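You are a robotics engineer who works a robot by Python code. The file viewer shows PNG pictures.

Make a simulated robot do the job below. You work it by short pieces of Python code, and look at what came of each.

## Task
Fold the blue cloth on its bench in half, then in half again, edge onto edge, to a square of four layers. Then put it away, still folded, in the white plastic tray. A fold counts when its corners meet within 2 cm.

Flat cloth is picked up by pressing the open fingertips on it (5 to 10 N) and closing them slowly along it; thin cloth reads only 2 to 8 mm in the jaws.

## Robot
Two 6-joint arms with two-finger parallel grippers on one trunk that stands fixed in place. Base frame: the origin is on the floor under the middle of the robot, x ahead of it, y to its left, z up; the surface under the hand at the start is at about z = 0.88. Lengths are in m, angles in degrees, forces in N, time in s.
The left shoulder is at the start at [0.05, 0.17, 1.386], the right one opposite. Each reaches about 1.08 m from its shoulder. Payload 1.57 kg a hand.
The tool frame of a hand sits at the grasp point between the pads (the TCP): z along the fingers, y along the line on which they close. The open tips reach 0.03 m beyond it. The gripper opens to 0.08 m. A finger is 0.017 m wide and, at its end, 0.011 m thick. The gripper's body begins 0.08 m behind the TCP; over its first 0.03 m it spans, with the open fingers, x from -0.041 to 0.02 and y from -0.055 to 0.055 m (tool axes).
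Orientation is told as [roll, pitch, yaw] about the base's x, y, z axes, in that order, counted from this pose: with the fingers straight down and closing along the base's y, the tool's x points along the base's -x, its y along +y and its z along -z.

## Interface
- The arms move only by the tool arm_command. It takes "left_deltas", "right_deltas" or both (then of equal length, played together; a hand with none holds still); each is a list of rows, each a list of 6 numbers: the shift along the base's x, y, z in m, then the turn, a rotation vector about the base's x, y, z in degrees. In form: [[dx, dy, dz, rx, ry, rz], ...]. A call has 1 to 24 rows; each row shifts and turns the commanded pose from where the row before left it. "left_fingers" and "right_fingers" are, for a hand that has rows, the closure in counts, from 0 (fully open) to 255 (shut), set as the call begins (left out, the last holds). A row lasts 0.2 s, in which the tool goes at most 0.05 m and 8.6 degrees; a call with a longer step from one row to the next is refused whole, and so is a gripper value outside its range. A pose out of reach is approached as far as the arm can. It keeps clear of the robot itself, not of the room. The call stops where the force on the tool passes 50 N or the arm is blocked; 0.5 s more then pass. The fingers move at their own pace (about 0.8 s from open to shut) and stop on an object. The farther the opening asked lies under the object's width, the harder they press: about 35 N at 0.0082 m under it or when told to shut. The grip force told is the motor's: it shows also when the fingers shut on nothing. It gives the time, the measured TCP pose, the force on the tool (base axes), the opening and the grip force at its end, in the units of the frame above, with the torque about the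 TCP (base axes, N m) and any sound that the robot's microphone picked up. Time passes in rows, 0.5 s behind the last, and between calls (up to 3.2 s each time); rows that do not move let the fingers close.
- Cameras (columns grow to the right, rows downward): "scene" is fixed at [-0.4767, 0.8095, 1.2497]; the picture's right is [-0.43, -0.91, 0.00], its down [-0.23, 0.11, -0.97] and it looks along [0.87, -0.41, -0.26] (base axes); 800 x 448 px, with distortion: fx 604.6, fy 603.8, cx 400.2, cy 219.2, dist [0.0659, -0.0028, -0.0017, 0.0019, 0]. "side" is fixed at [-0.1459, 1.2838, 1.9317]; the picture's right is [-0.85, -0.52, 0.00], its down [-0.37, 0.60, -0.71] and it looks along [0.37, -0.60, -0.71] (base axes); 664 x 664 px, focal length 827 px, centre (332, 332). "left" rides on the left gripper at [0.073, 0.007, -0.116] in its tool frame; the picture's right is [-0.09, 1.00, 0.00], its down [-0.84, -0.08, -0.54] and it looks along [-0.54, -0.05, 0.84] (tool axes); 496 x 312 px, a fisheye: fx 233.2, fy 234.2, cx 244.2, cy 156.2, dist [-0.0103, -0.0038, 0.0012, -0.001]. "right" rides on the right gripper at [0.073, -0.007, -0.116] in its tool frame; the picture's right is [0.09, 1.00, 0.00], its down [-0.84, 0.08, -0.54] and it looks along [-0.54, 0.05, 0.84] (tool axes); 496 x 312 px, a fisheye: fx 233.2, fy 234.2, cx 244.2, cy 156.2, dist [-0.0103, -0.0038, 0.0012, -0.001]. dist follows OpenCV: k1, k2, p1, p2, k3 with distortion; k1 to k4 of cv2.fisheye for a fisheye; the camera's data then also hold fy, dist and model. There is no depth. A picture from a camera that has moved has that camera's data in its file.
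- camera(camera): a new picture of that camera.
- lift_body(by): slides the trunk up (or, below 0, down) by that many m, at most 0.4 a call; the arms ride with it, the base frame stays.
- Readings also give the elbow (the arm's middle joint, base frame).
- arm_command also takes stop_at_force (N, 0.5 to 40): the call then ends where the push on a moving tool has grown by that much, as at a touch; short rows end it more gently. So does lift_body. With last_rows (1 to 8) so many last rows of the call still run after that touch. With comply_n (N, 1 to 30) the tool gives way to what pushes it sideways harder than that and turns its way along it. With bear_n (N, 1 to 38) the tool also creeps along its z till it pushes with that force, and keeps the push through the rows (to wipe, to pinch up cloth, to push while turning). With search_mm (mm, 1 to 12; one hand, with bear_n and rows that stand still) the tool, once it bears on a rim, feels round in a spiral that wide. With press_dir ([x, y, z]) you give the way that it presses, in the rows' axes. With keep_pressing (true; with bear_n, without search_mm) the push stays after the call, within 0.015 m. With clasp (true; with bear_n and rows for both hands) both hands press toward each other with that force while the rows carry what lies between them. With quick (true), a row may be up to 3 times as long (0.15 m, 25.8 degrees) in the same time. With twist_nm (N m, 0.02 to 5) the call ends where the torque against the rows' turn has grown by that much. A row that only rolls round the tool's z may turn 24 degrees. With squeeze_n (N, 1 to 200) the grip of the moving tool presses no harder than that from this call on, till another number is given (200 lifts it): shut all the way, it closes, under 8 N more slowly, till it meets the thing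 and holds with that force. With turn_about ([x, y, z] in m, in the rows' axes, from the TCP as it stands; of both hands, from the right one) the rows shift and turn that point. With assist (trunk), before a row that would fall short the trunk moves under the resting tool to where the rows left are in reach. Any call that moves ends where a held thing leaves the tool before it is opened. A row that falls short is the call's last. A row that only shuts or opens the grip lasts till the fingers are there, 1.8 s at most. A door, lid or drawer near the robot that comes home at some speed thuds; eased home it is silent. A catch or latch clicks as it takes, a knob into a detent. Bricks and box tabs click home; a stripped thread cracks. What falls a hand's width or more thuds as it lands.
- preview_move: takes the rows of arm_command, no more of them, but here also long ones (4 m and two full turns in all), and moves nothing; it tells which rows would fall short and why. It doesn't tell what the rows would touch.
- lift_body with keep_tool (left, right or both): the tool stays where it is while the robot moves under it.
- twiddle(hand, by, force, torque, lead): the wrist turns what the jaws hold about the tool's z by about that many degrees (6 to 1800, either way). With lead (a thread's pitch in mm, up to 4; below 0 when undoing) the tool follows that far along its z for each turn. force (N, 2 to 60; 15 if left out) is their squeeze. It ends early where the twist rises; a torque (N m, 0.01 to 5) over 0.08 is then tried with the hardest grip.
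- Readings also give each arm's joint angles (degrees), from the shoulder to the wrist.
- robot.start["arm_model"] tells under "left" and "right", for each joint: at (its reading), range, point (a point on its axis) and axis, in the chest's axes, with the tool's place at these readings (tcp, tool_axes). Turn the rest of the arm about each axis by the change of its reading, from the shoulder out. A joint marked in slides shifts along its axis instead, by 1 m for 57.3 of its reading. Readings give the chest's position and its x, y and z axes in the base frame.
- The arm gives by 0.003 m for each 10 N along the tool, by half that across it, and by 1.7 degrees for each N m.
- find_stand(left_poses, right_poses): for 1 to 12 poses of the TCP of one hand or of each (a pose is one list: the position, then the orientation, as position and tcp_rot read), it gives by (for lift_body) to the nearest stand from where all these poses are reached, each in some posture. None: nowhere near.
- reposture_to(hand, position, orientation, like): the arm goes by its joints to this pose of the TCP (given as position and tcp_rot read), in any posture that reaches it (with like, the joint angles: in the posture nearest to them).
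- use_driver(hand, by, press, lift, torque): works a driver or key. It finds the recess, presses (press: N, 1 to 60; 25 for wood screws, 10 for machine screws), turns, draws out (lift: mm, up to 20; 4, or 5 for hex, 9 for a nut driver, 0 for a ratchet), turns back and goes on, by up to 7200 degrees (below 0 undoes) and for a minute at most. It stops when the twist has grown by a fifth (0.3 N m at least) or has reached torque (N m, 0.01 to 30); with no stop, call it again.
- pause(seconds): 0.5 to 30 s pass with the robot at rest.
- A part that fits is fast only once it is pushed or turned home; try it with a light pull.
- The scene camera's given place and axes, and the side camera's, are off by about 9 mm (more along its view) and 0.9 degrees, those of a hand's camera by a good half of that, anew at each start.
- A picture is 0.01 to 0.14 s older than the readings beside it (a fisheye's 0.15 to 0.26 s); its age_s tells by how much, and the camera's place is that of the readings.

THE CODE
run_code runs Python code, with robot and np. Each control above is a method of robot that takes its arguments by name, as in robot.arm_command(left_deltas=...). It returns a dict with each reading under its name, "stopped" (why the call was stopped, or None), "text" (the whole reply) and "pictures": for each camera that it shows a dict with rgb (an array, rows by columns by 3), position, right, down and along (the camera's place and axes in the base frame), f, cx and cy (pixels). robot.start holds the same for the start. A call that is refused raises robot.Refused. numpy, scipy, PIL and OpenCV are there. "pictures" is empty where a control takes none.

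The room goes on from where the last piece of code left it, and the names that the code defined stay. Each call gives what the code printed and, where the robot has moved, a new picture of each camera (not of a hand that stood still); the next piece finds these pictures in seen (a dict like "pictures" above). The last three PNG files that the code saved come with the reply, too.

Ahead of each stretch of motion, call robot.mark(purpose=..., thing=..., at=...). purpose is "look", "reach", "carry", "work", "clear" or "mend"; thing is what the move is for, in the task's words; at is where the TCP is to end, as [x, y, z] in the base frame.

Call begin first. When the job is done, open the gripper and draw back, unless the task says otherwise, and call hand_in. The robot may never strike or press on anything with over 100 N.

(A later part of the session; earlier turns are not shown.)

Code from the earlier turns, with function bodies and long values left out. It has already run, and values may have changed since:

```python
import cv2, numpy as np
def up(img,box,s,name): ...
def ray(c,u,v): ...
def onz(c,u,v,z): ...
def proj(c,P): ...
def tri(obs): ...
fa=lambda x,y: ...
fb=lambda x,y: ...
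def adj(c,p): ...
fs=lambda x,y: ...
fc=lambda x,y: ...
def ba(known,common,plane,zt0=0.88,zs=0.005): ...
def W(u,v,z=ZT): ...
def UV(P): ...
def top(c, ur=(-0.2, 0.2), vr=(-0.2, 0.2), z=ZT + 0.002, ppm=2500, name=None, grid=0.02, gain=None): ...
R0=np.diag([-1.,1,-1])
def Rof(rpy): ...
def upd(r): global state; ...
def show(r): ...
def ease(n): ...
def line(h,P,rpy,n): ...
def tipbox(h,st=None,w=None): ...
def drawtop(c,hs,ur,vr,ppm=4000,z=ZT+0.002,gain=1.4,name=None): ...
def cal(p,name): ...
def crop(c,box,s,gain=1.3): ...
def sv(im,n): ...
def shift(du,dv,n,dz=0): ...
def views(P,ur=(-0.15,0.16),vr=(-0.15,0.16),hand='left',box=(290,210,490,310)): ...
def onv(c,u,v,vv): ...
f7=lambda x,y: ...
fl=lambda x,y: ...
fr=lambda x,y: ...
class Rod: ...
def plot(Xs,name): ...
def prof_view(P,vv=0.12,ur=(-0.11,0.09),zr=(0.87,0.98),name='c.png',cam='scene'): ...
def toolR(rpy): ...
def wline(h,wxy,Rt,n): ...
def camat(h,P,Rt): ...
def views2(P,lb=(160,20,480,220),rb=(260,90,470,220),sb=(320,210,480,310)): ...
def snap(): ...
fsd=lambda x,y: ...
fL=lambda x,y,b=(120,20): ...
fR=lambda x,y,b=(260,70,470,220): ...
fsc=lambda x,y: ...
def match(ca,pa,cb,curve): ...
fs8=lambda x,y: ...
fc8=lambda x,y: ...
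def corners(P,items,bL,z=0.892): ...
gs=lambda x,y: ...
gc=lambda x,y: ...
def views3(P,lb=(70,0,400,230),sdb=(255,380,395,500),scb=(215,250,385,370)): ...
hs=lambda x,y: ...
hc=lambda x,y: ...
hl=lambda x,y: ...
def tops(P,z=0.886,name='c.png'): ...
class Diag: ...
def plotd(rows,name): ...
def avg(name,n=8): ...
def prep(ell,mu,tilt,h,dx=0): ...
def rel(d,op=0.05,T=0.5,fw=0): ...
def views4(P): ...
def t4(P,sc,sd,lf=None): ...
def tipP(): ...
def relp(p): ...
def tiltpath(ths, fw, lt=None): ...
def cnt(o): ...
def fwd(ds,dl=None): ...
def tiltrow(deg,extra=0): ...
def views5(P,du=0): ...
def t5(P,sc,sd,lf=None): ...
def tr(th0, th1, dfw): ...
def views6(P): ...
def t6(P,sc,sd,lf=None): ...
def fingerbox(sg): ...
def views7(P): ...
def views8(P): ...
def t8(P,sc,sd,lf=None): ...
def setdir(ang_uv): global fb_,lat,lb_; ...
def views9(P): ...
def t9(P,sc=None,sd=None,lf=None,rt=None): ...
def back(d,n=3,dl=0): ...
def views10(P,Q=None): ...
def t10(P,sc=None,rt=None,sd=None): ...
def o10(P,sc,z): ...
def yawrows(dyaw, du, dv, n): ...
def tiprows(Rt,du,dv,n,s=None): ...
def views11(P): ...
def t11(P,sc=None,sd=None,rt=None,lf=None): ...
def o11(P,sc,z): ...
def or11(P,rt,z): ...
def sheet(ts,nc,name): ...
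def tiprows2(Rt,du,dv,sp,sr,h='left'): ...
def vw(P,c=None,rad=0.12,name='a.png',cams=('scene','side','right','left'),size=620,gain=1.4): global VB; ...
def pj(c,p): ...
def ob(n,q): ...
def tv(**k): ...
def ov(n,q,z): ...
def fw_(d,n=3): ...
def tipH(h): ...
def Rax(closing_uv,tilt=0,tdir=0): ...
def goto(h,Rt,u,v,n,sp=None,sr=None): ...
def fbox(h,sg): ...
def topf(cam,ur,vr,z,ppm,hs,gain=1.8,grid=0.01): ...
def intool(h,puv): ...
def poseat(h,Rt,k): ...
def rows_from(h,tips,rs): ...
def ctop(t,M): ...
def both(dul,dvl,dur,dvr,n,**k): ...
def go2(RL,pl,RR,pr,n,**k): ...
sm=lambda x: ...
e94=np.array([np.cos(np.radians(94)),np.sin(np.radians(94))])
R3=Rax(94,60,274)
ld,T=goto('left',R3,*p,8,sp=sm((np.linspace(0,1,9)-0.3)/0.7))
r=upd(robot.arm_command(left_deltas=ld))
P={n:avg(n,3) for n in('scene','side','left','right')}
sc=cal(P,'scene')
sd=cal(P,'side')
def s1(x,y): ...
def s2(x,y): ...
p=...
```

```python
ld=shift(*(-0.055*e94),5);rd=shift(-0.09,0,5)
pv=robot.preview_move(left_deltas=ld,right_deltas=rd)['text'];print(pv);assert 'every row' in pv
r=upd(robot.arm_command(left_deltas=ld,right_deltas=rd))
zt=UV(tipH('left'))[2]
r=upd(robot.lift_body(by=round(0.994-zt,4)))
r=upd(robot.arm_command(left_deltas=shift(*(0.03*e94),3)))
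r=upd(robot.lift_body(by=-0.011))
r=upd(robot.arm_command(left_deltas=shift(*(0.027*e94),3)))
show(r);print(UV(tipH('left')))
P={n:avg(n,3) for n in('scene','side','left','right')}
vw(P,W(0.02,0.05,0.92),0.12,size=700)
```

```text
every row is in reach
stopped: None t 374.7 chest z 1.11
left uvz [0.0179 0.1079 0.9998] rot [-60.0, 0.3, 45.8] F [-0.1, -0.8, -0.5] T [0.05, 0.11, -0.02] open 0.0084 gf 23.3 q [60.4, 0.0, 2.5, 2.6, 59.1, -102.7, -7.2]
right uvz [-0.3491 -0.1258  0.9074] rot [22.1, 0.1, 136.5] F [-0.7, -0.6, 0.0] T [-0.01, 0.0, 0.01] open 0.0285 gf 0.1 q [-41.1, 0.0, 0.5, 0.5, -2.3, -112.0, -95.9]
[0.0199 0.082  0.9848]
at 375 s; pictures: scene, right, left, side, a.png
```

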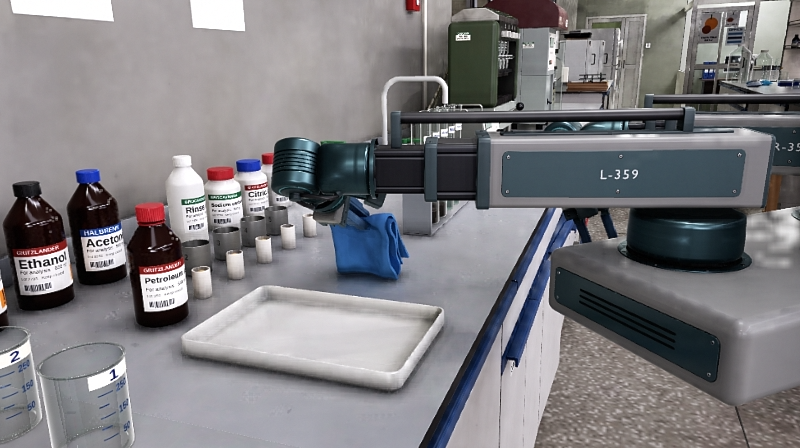

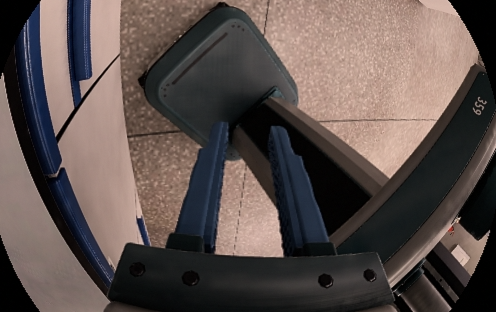

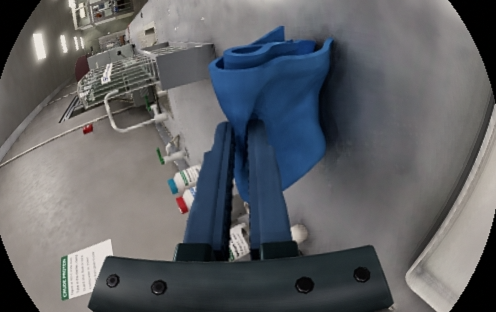

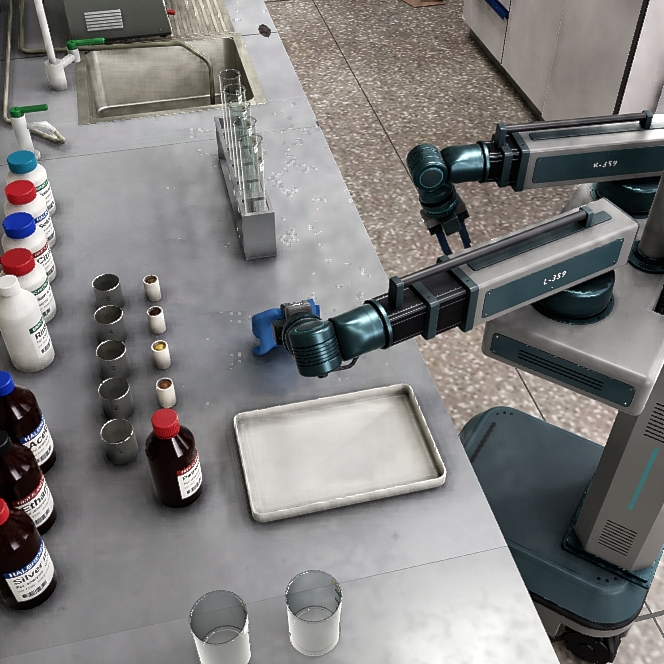

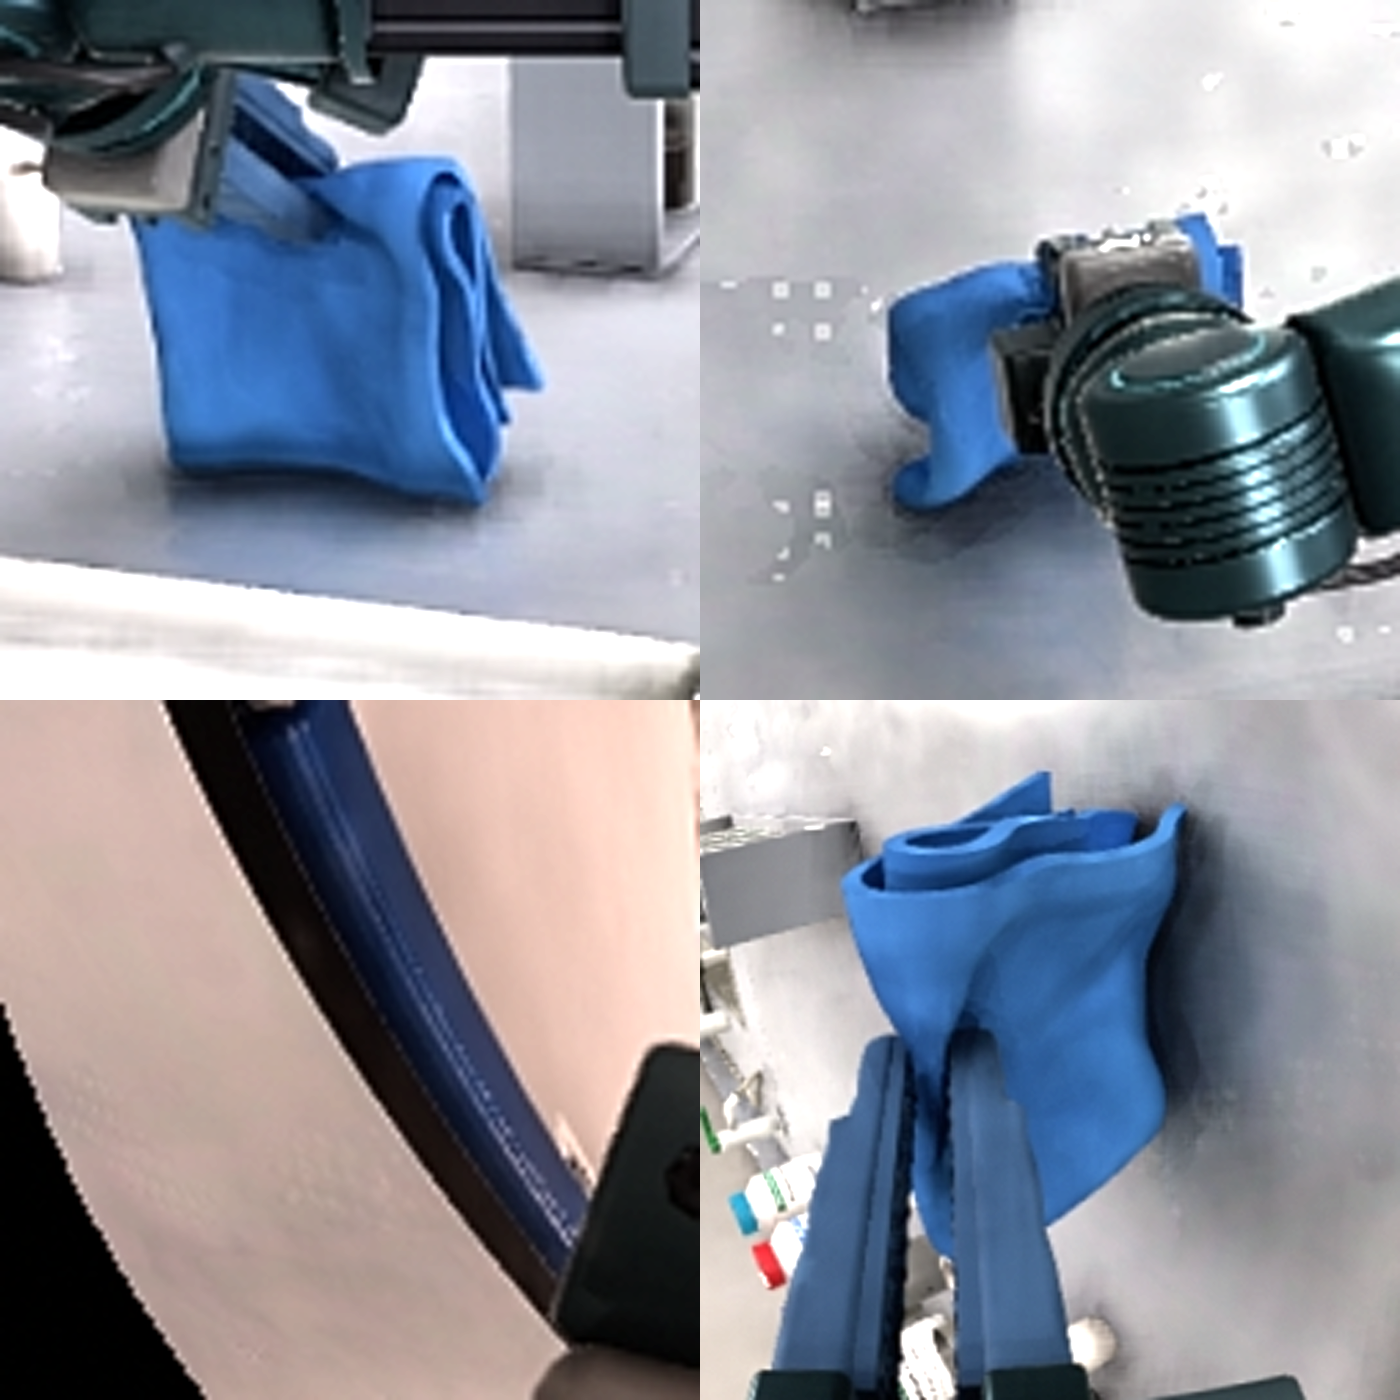

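```python
r=upd(robot.lift_body(by=-0.012))
r=upd(robot.arm_command(left_deltas=shift(*(0.022*e94),3)))
show(r);print(UV(tipH('left')))
P={n:avg(n,3) for n in('scene','side','left')}
vw(P,W(0.0,0.07,0.92),0.10,size=800,cams=('scene','left'),gain=1.7)
```

```text
stopped: None t 376.7 chest z 1.0989
left uvz [0.0147 0.1311 0.9865] rot [-59.9, 0.3, 45.7] F [0.4, -0.3, 0.0] T [0.08, 0.06, 0.01] open 0.0084 gf 23.7 q [62.9, 0.0, 2.6, 2.8, 58.6, -104.8, -8.6]
right uvz [-0.3509 -0.1263  0.8955] rot [22.1, 0.1, 136.5] F [0.2, -0.3, -0.3] T [0.0, 0.0, 0.03] open 0.0285 gf 0.0 q [-41.0, 0.0, 0.5, 0.5, -2.3, -111.9, -95.9]
[0.0166 0.1053 0.9715]
at 377 s; pictures: scene, right, left, side, a.png
```

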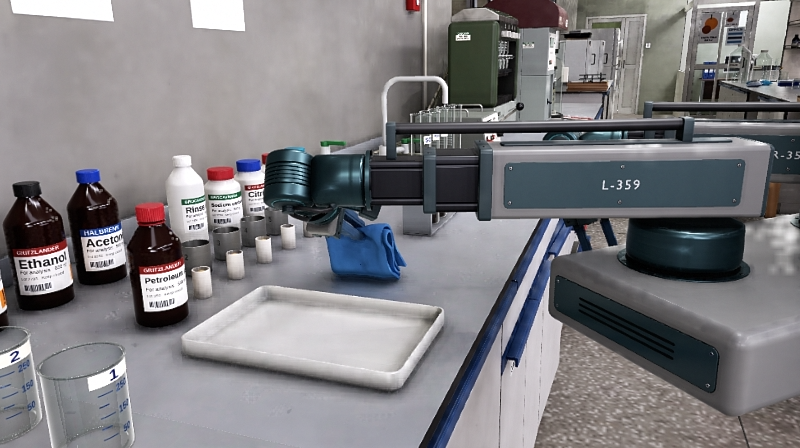

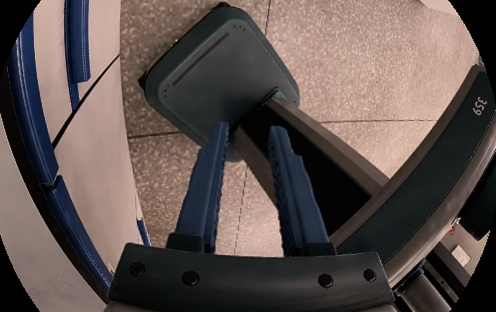

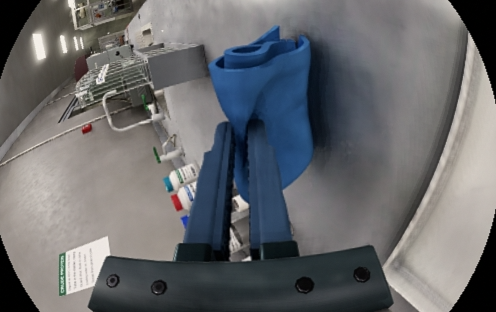

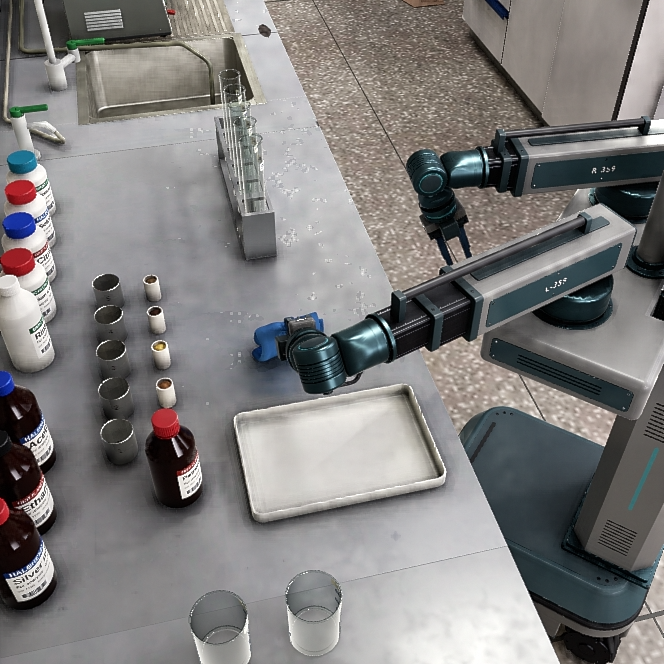

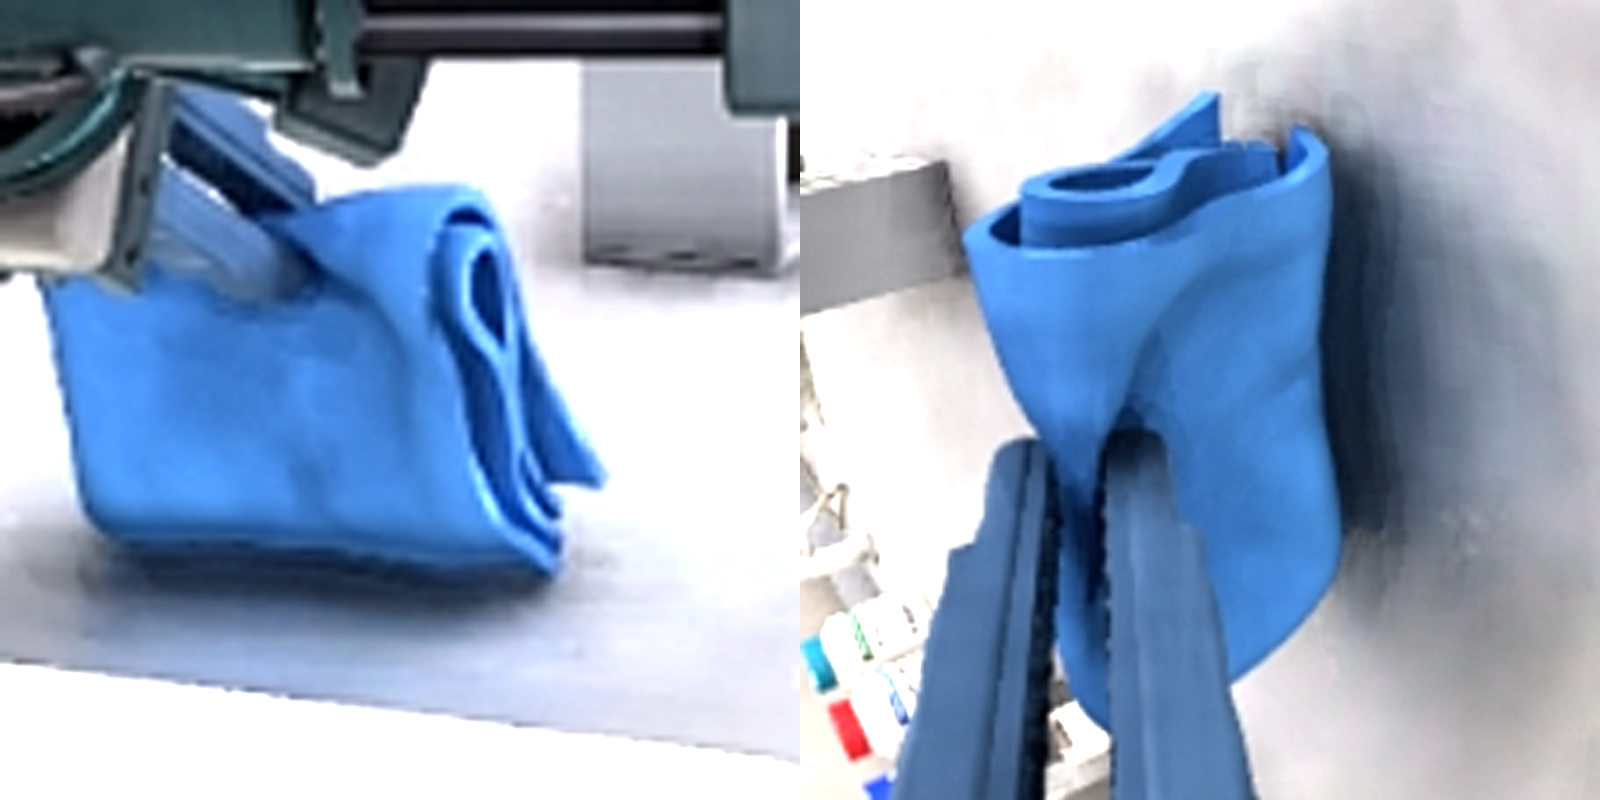

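```python
robot.mark(purpose="work",thing="blue cloth",at=[float(x) for x in W(0.012,0.19,0.93)])
for dz,d in((0.02,0.025),(0.02,0.022)):
    r=upd(robot.lift_body(by=-dz))
    r=upd(robot.arm_command(left_deltas=shift(*(d*e94),3)))
show(r);print(UV(tipH('left')))
P={n:avg(n,4) for n in('scene','side','left')}
vw(P,W(0.0,0.10,0.90),0.11,size=700,cams=('scene','left','side','side'),gain=1.6)
```

```text
stopped: None t 381.0 chest z 1.0579
left uvz [0.0124 0.1765 0.9474] rot [-60.0, 0.4, 45.7] F [-0.8, -0.5, 0.4] T [0.04, 0.05, 0.02] open 0.0084 gf 23.4 q [67.9, 0.0, 3.1, 3.3, 57.9, -109.1, -11.3]
right uvz [-0.3488 -0.1267  0.8543] rot [22.1, 0.1, 136.5] F [0.3, 0.2, 0.8] T [-0.01, -0.01, 0.0] open 0.0285 gf 0.1 q [-41.1, 0.0, 0.5, 0.5, -2.3, -112.0, -95.9]
[0.0143 0.1506 0.9324]
at 381 s; pictures: scene, right, left, side, a.png
```

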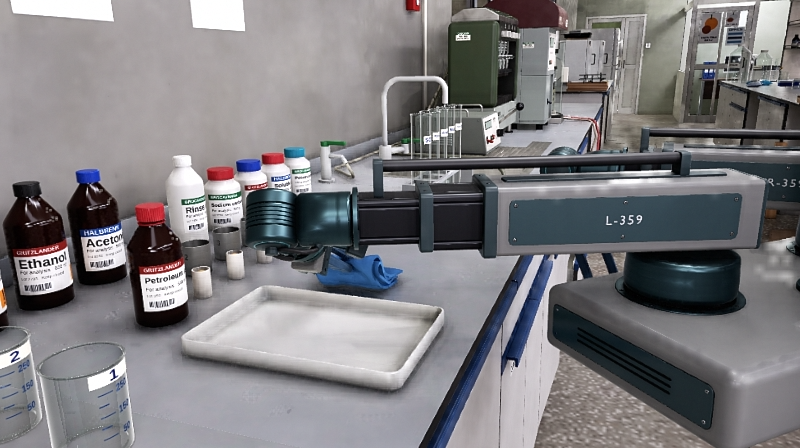

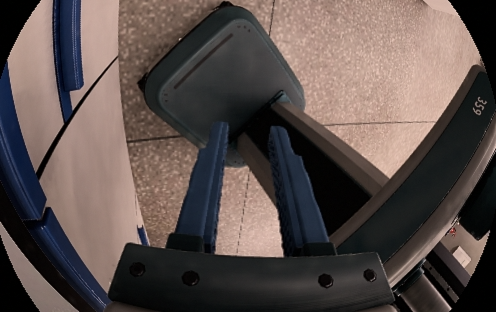

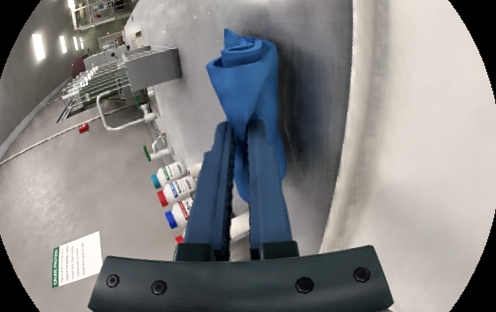

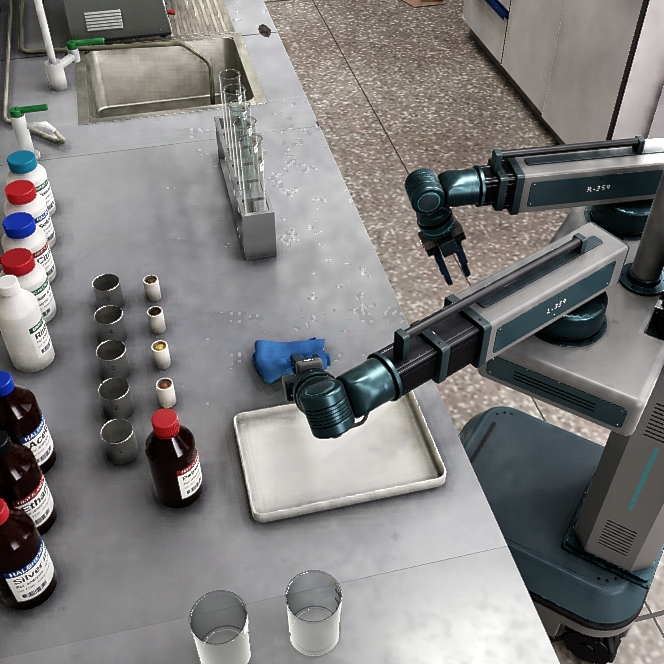

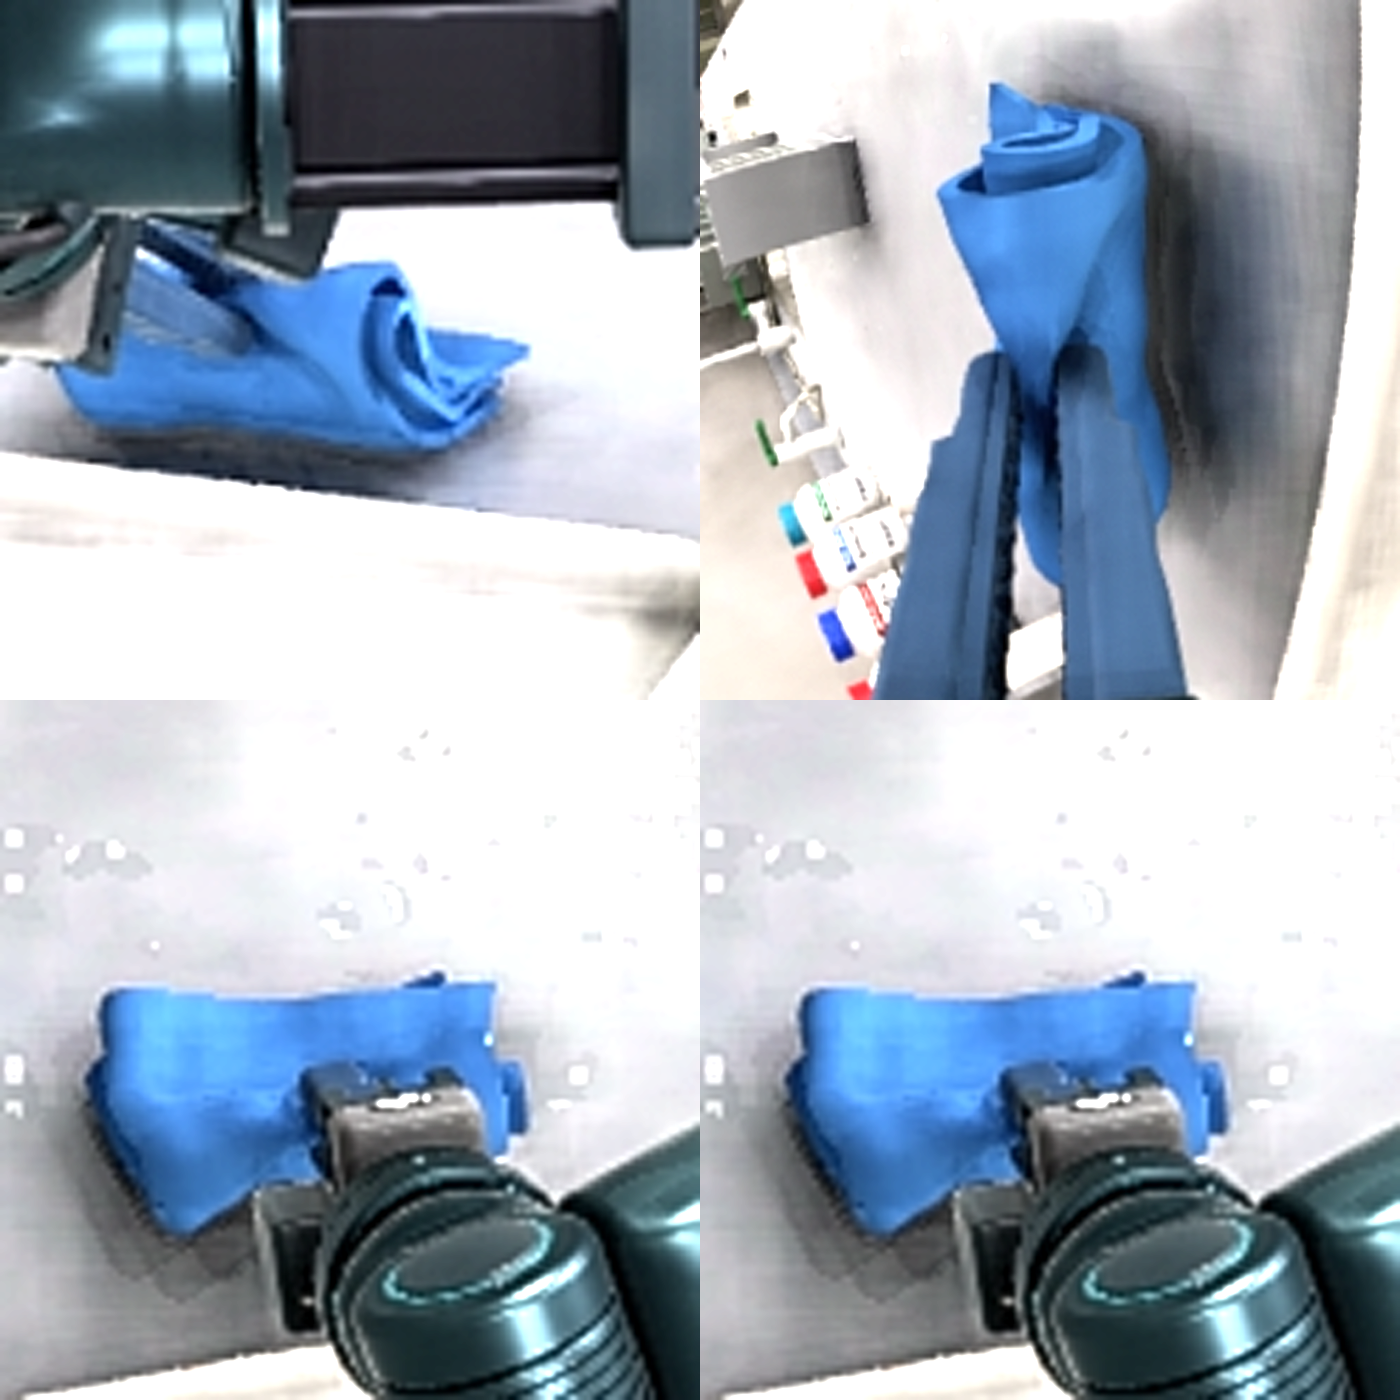

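```python
print('up out',tv(scene=(528,350),left=(993,84)),tv(scene=(528,350),left=(993,84),side=(1195,984)))
print('low',tv(scene=(500,400),left=(1040,106)), ov('scene',(500,408),0.882))
print('up in?',ov('side',(1142,974),0.886),ov('side',(1142,974),0.89))
print('up m',ov('side',(806,992),0.897),'low m',ov('side',(787,1075),0.885))
P={n:avg(n,10) for n in('scene','side','left')}
sv(np.hstack([crop(P['scene'],(360,245,410,295),12,1.6),crop(P['left'],(205,20,285,100),7.5,2.0),crop(P['side'],(245,320,345,400),7.5,1.4)]),'b.png')
```

```text
up out (array([-0.0485,  0.0748,  0.9013]), [0.0022, 0.0022]) (array([-0.0488,  0.0772,  0.9019]), [0.0018, 0.0026, 0.001])
low (array([-0.0381,  0.0714,  0.8824]), [0.0027, 0.0027]) [-0.0417  0.0833  0.882 ]
up in? [-0.035   0.0552  0.886 ] [-0.0344  0.0592  0.89  ]
up m [0.0724 0.0565 0.897 ] low m [0.0817 0.08   0.885 ]
at 381 s; pictures: b.png
```

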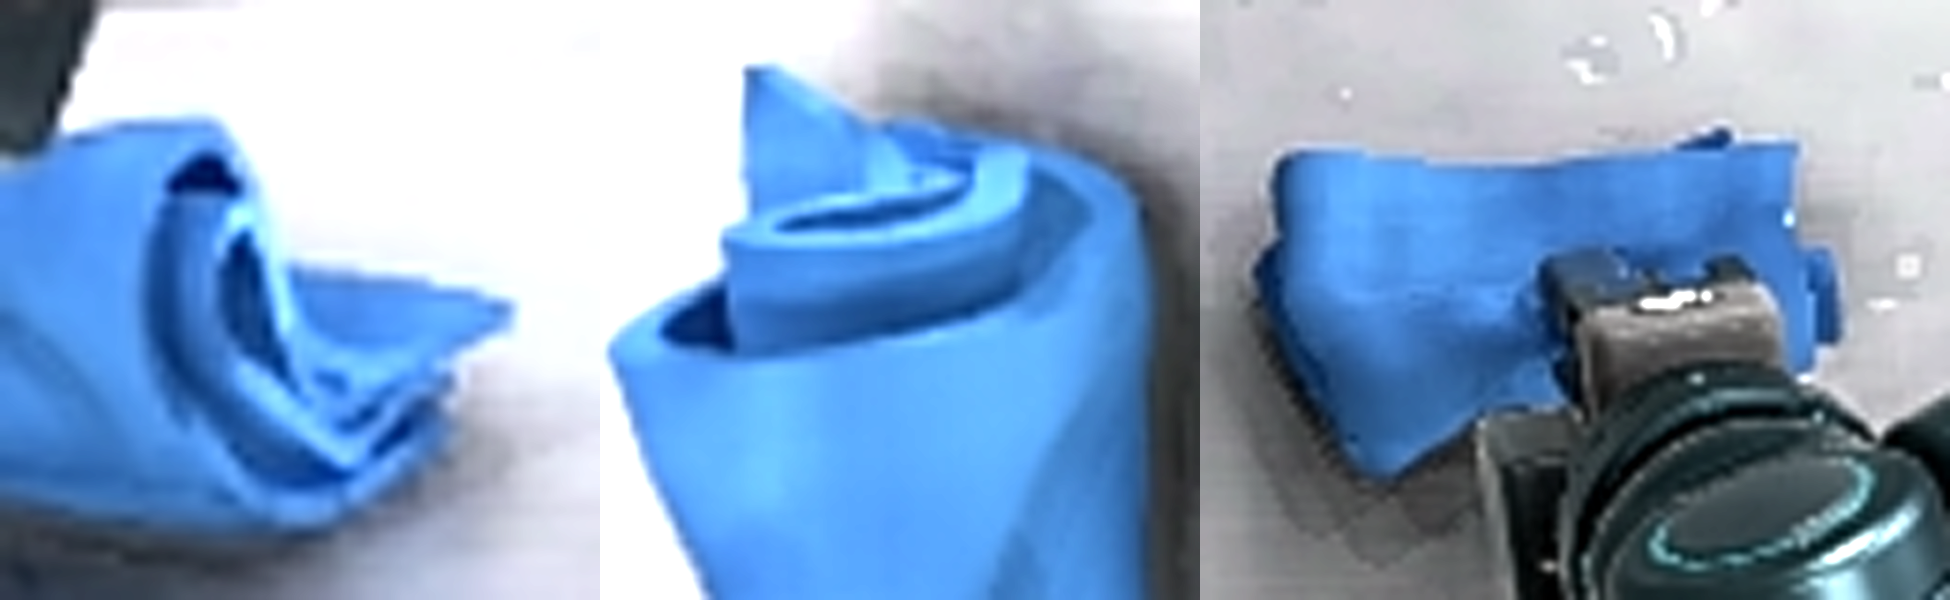

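```python
r=upd(robot.lift_body(by=-0.017))
ld=shift(*(0.022*e94),3);print(robot.preview_move(left_deltas=ld)['text'])
r=upd(robot.arm_command(left_deltas=ld))
show(r);print(UV(tipH('left')))
P={n:avg(n,8) for n in('scene','side','left')}
vw(P,W(0.01,0.12,0.90),0.11,size=700,cams=('scene','left','side','side'),gain=1.6)
sv(top(cal(P,'side'),(-0.08,0.11),(0.03,0.22),z=0.89,ppm=4500,gain=1.3,grid=0.01),'b.png')
```

```text
left hand would fall short: row 2, 3 (row 2: the arm would meet the robot's body; short by 0.009 m and 0.0 degrees; no clear posture reaches the last pose from here; with assist the robot looks for a place from which the rows are in reach)
stopped: None t 382.4 chest z 1.0409
left uvz [0.013  0.1845 0.9303] rot [-60.1, 0.3, 45.7] F [0.0, -0.4, 0.6] T [0.08, 0.07, 0.01] open 0.0084 gf 23.0 q [68.6, 0.0, 3.2, 3.4, 58.0, -109.7, -11.6]
right uvz [-0.3494 -0.1271  0.8363] rot [22.2, 0.1, 136.5] F [0.2, 0.1, -0.3] T [0.02, 0.0, -0.01] open 0.0285 gf 0.0 q [-41.1, 0.0, 0.5, 0.5, -2.3, -112.0, -95.9]
[0.0148 0.1586 0.9153]
at 382 s; pictures: scene, right, left, side, a.png, b.png
```

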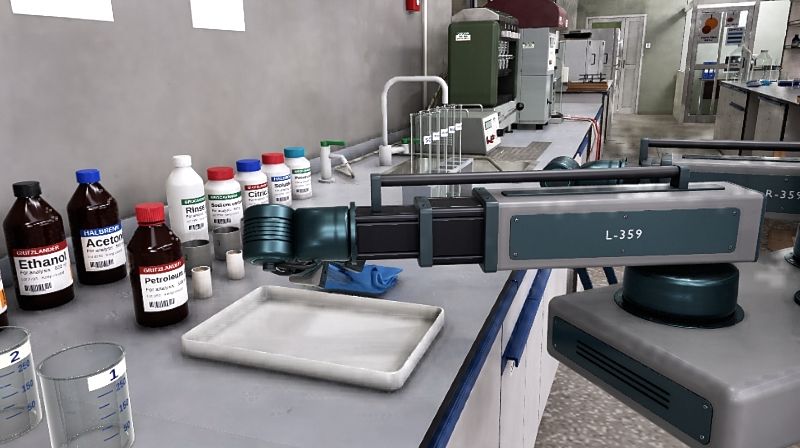

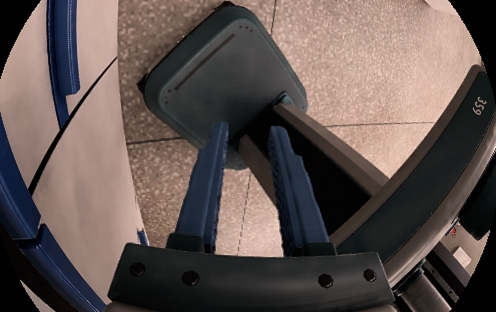

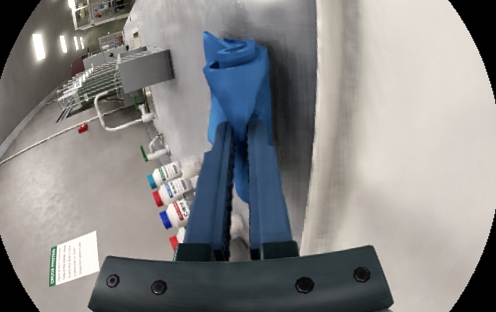

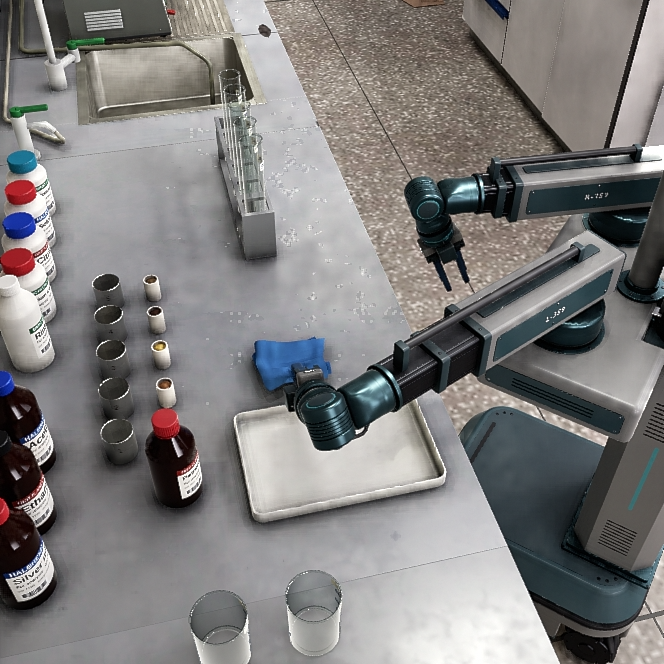

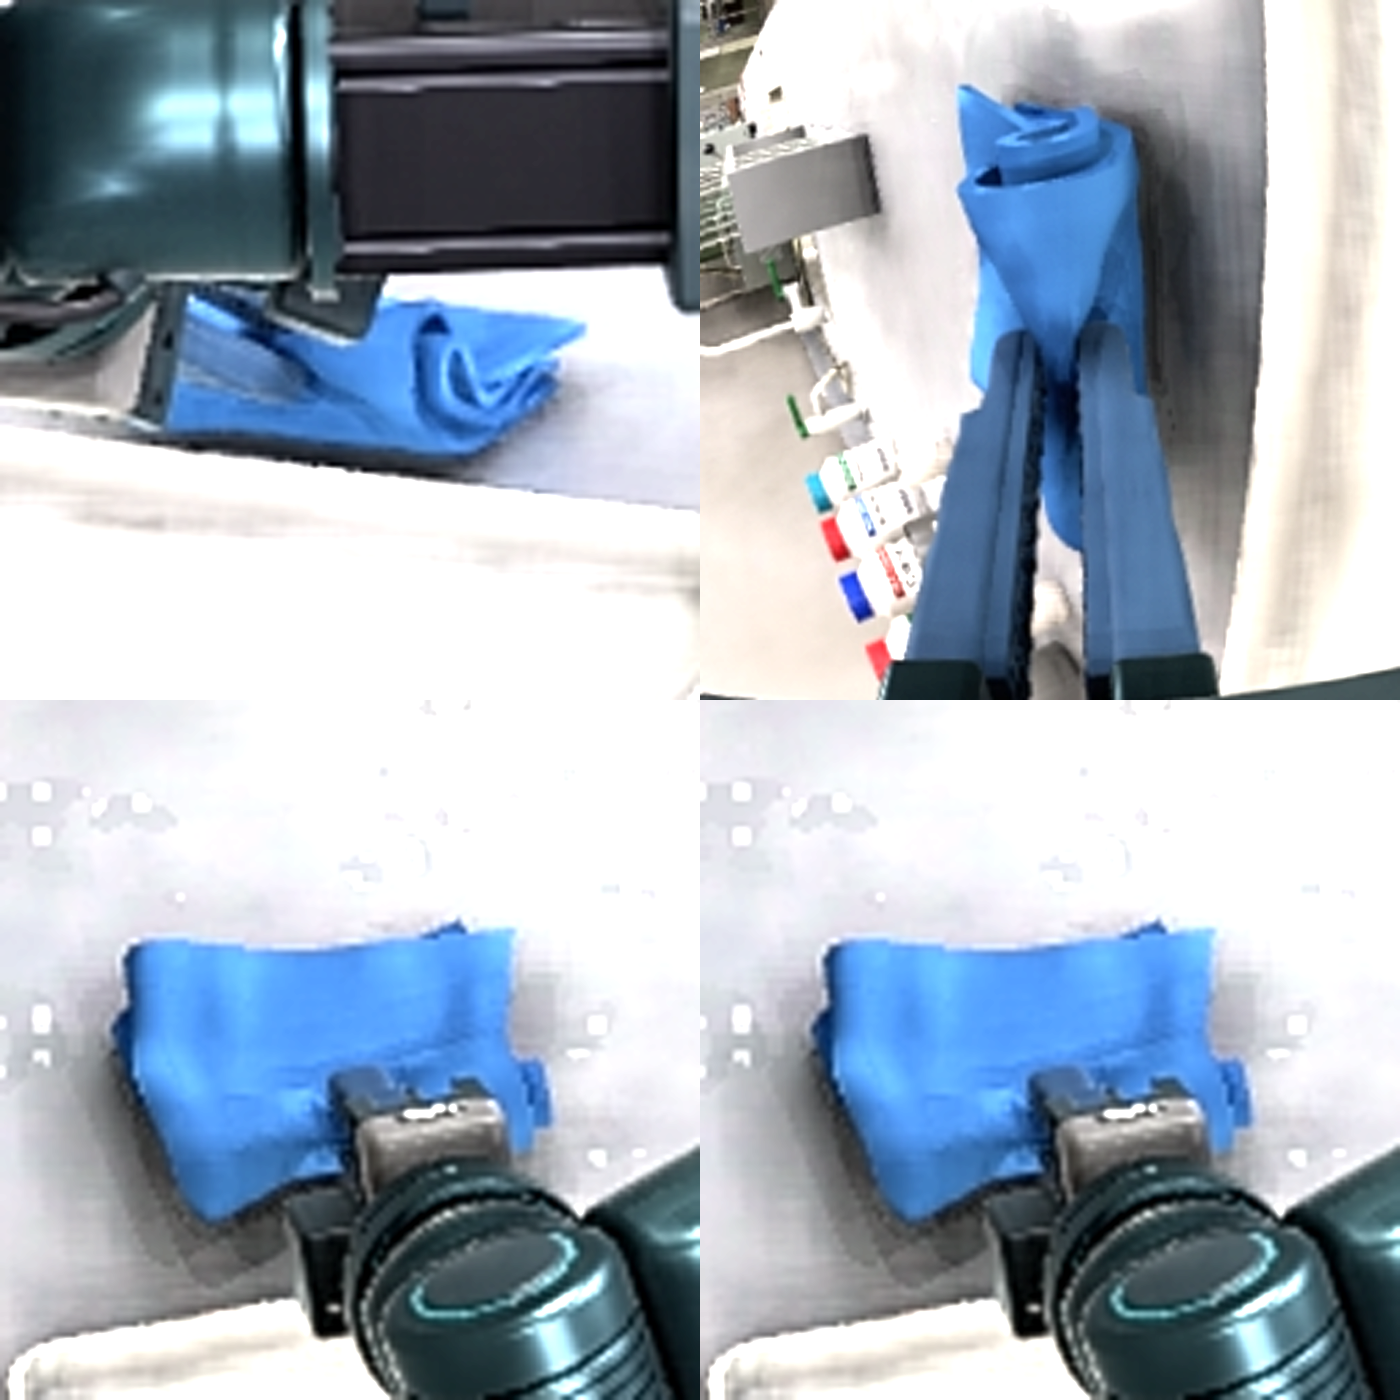

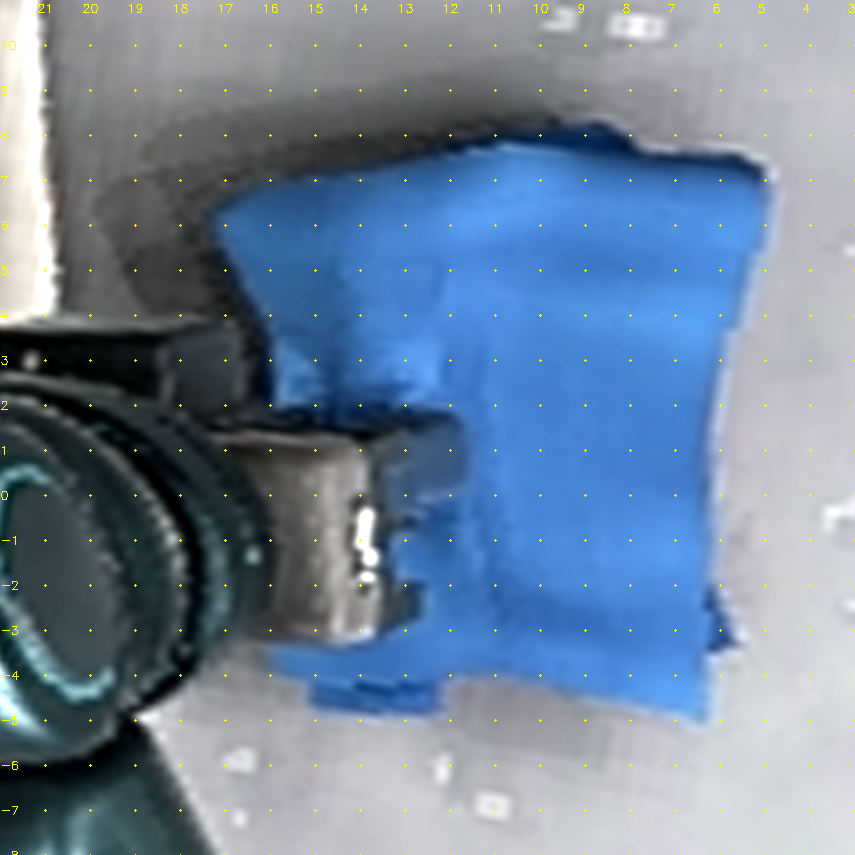

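```python
print('up out',tv(scene=(585,328),left=(962,86),side=(515,1630-700)))
print('up in',tv(scene=(557,352),side=(462,920)))
print('low in',tv(scene=(558,375),left=(1015,105)),ov('scene',(558,375),0.887))
print('low out',ov('scene',(555,395),0.882))
print('up m',tv(scene=(425,300),side=(135,945)),'low m',ov('side',(113,1025),0.885))
sv(np.hstack([crop(P['scene'],(360,250,410,300),12,1.6),crop(P['left'],(195,20,275,100),7.5,2.0),crop(P['side'],(245,320,345,400),7.5,1.4)]),'b.png')
```

```text
up out (array([ 0.0611, -0.1048,  0.8165]), [0.0301, 0.0929, 0.1215])
up in (array([ 0.1533, -0.2178,  0.7275]), [0.0662, 0.0662])
low in (array([-0.0372,  0.071 ,  0.8838]), [0.0013, 0.0013]) [-0.0417  0.0823  0.887 ]
low out [-0.0426  0.0867  0.882 ]
up m (array([ 0.262 , -0.2598,  0.7143]), [0.0895, 0.0895]) low m [0.3008 0.0429 0.885 ]
at 382 s; pictures: b.png
```

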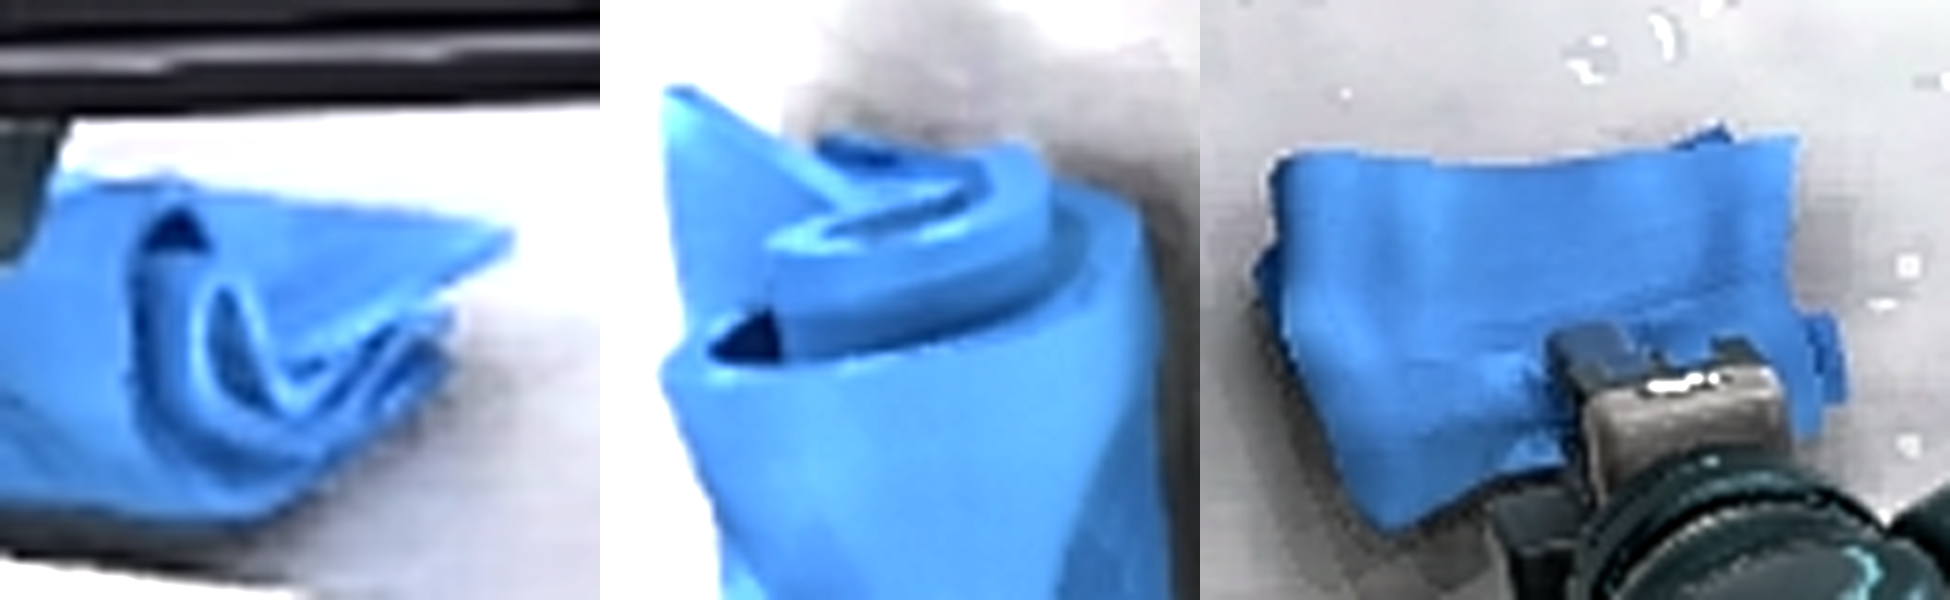

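```python
print('up out',tv(scene=(585,328),left=(962,86),side=(1215,930)))
print('up in',tv(scene=(557,352),side=(1162,920)))
print('up m',tv(scene=(425,300),side=(835,945)),'low m',ov('side',(813,1025),0.885))
# check the steeper lean on the bench and the mirrored lay in the tray
from scipy.spatial.transform import Rotation as Rot
def Rroll(cl,tilt,td,roll): 
    R=Rax(cl,tilt,td);z=(R.as_matrix()@R0)[:,2];return Rot.from_rotvec(z*np.radians(roll))*R
def poses(R,u,v,z):
    zz=(R.as_matrix()@R0)[:,2];return [float(x) for x in [*(W(u,v,z)-0.03*zz),*R.as_euler('xyz',degrees=True)]]
for nm,R,u,v,z in [('bench0',Rax(94,82,274),0.03,-0.01,0.99),('bench1',Rax(94,82,274),0.025,0.10,0.95),('bench2',Rax(94,62,274),0.02,0.15,0.91)]+[('tray %d %d %.2f'%(t,ro,v),Rroll(274,t,94,ro),-0.01,v,0.96) for t in(82,65) for ro in(-8,0,8) for v in(0.39,0.26)]:
    print(nm,robot.find_stand(left_poses=[poses(R,u,v,z)])['text'][:150])
```

```text
up out (array([-0.0484,  0.0776,  0.9042]), [0.0022, 0.0026, 0.0006])
up in (array([-0.0328,  0.0572,  0.887 ]), [0.003, 0.003])
up m (array([0.0585, 0.0032, 0.8618]), [0.017, 0.017]) low m [0.0818 0.0802 0.885 ]
bench0 by: None
bench1 by: None
bench2 by: None
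tray 82 -8 0.39 by: None
tray 82 -8 0.26 by: None
tray 82 0 0.39 by: None
tray 82 0 0.26 by: None
tray 82 8 0.39 by: None
tray 82 8 0.26 by: None
tray 65 -8 0.39 by: None
tray 65 -8 0.26 by: None
tray 65 0 0.39 by: None
tray 65 0 0.26 by: None
tray 65 8 0.39 by: None
tray 65 8 0.26 by: None
at 382 s; pictures: scene, side
```

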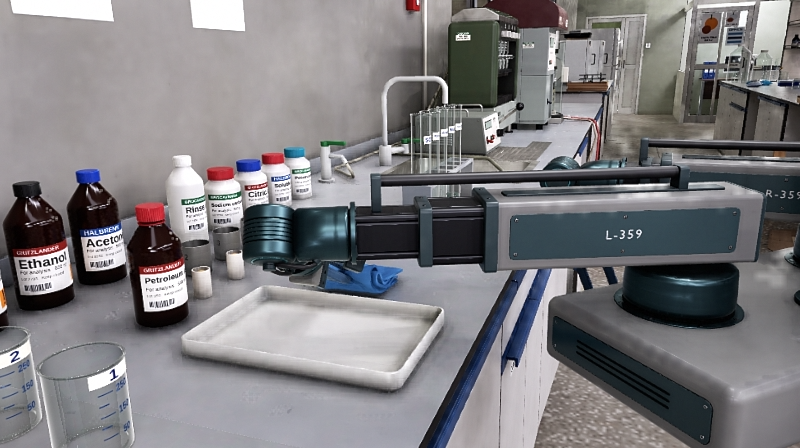

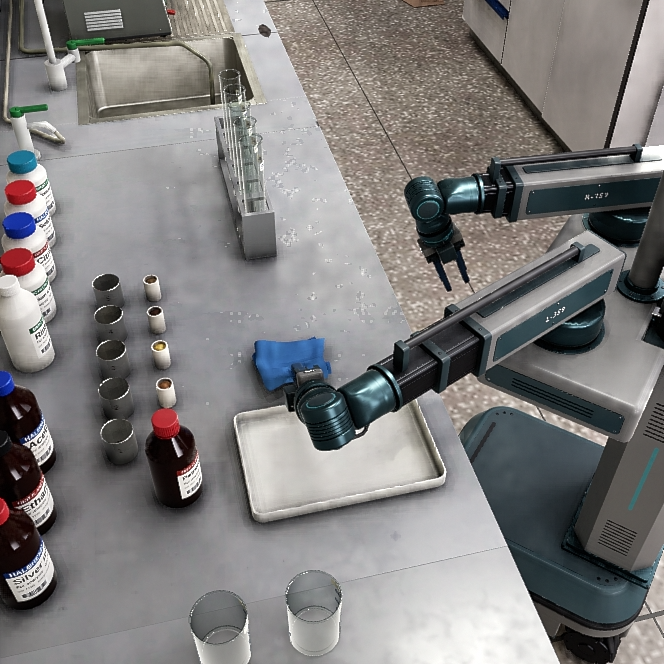

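```python
robot.mark(purpose="mend",thing="blue cloth",at=[float(x) for x in W(0.022,0.06,0.93)])
r=upd(robot.lift_body(by=0.09))
r=upd(robot.arm_command(left_deltas=shift(*(-0.012*e94),2)))
r=upd(robot.lift_body(by=-0.013))
r=upd(robot.arm_command(left_deltas=shift(*(-0.03*e94),3)))
r=upd(robot.lift_body(by=-0.012))
r=upd(robot.arm_command(left_deltas=shift(*(-0.03*e94),3)))
show(r);print(UV(tipH('left')))
P={n:avg(n,3) for n in('scene','side','left')}
vw(P,W(0.01,0.10,0.92),0.12,size=640,cams=('scene','left','side','scene'),gain=1.6)
```

```text
stopped: None t 388.6 chest z 1.1058
left uvz [0.0193 0.1116 0.9939] rot [-59.8, 0.3, 45.8] F [0.3, -0.9, 0.3] T [0.06, 0.09, -0.03] open 0.0084 gf 23.5 q [60.8, 0.0, 2.5, 2.7, 58.9, -103.1, -7.5]
right uvz [-0.3488 -0.1262  0.9025] rot [22.1, 0.1, 136.5] F [-0.1, 0.8, 0.7] T [-0.01, -0.02, 0.01] open 0.0285 gf 0.0 q [-41.1, 0.0, 0.5, 0.5, -2.3, -112.0, -95.8]
[0.0212 0.0857 0.9788]
at 390 s; pictures: scene, right, left, side, a.png
```

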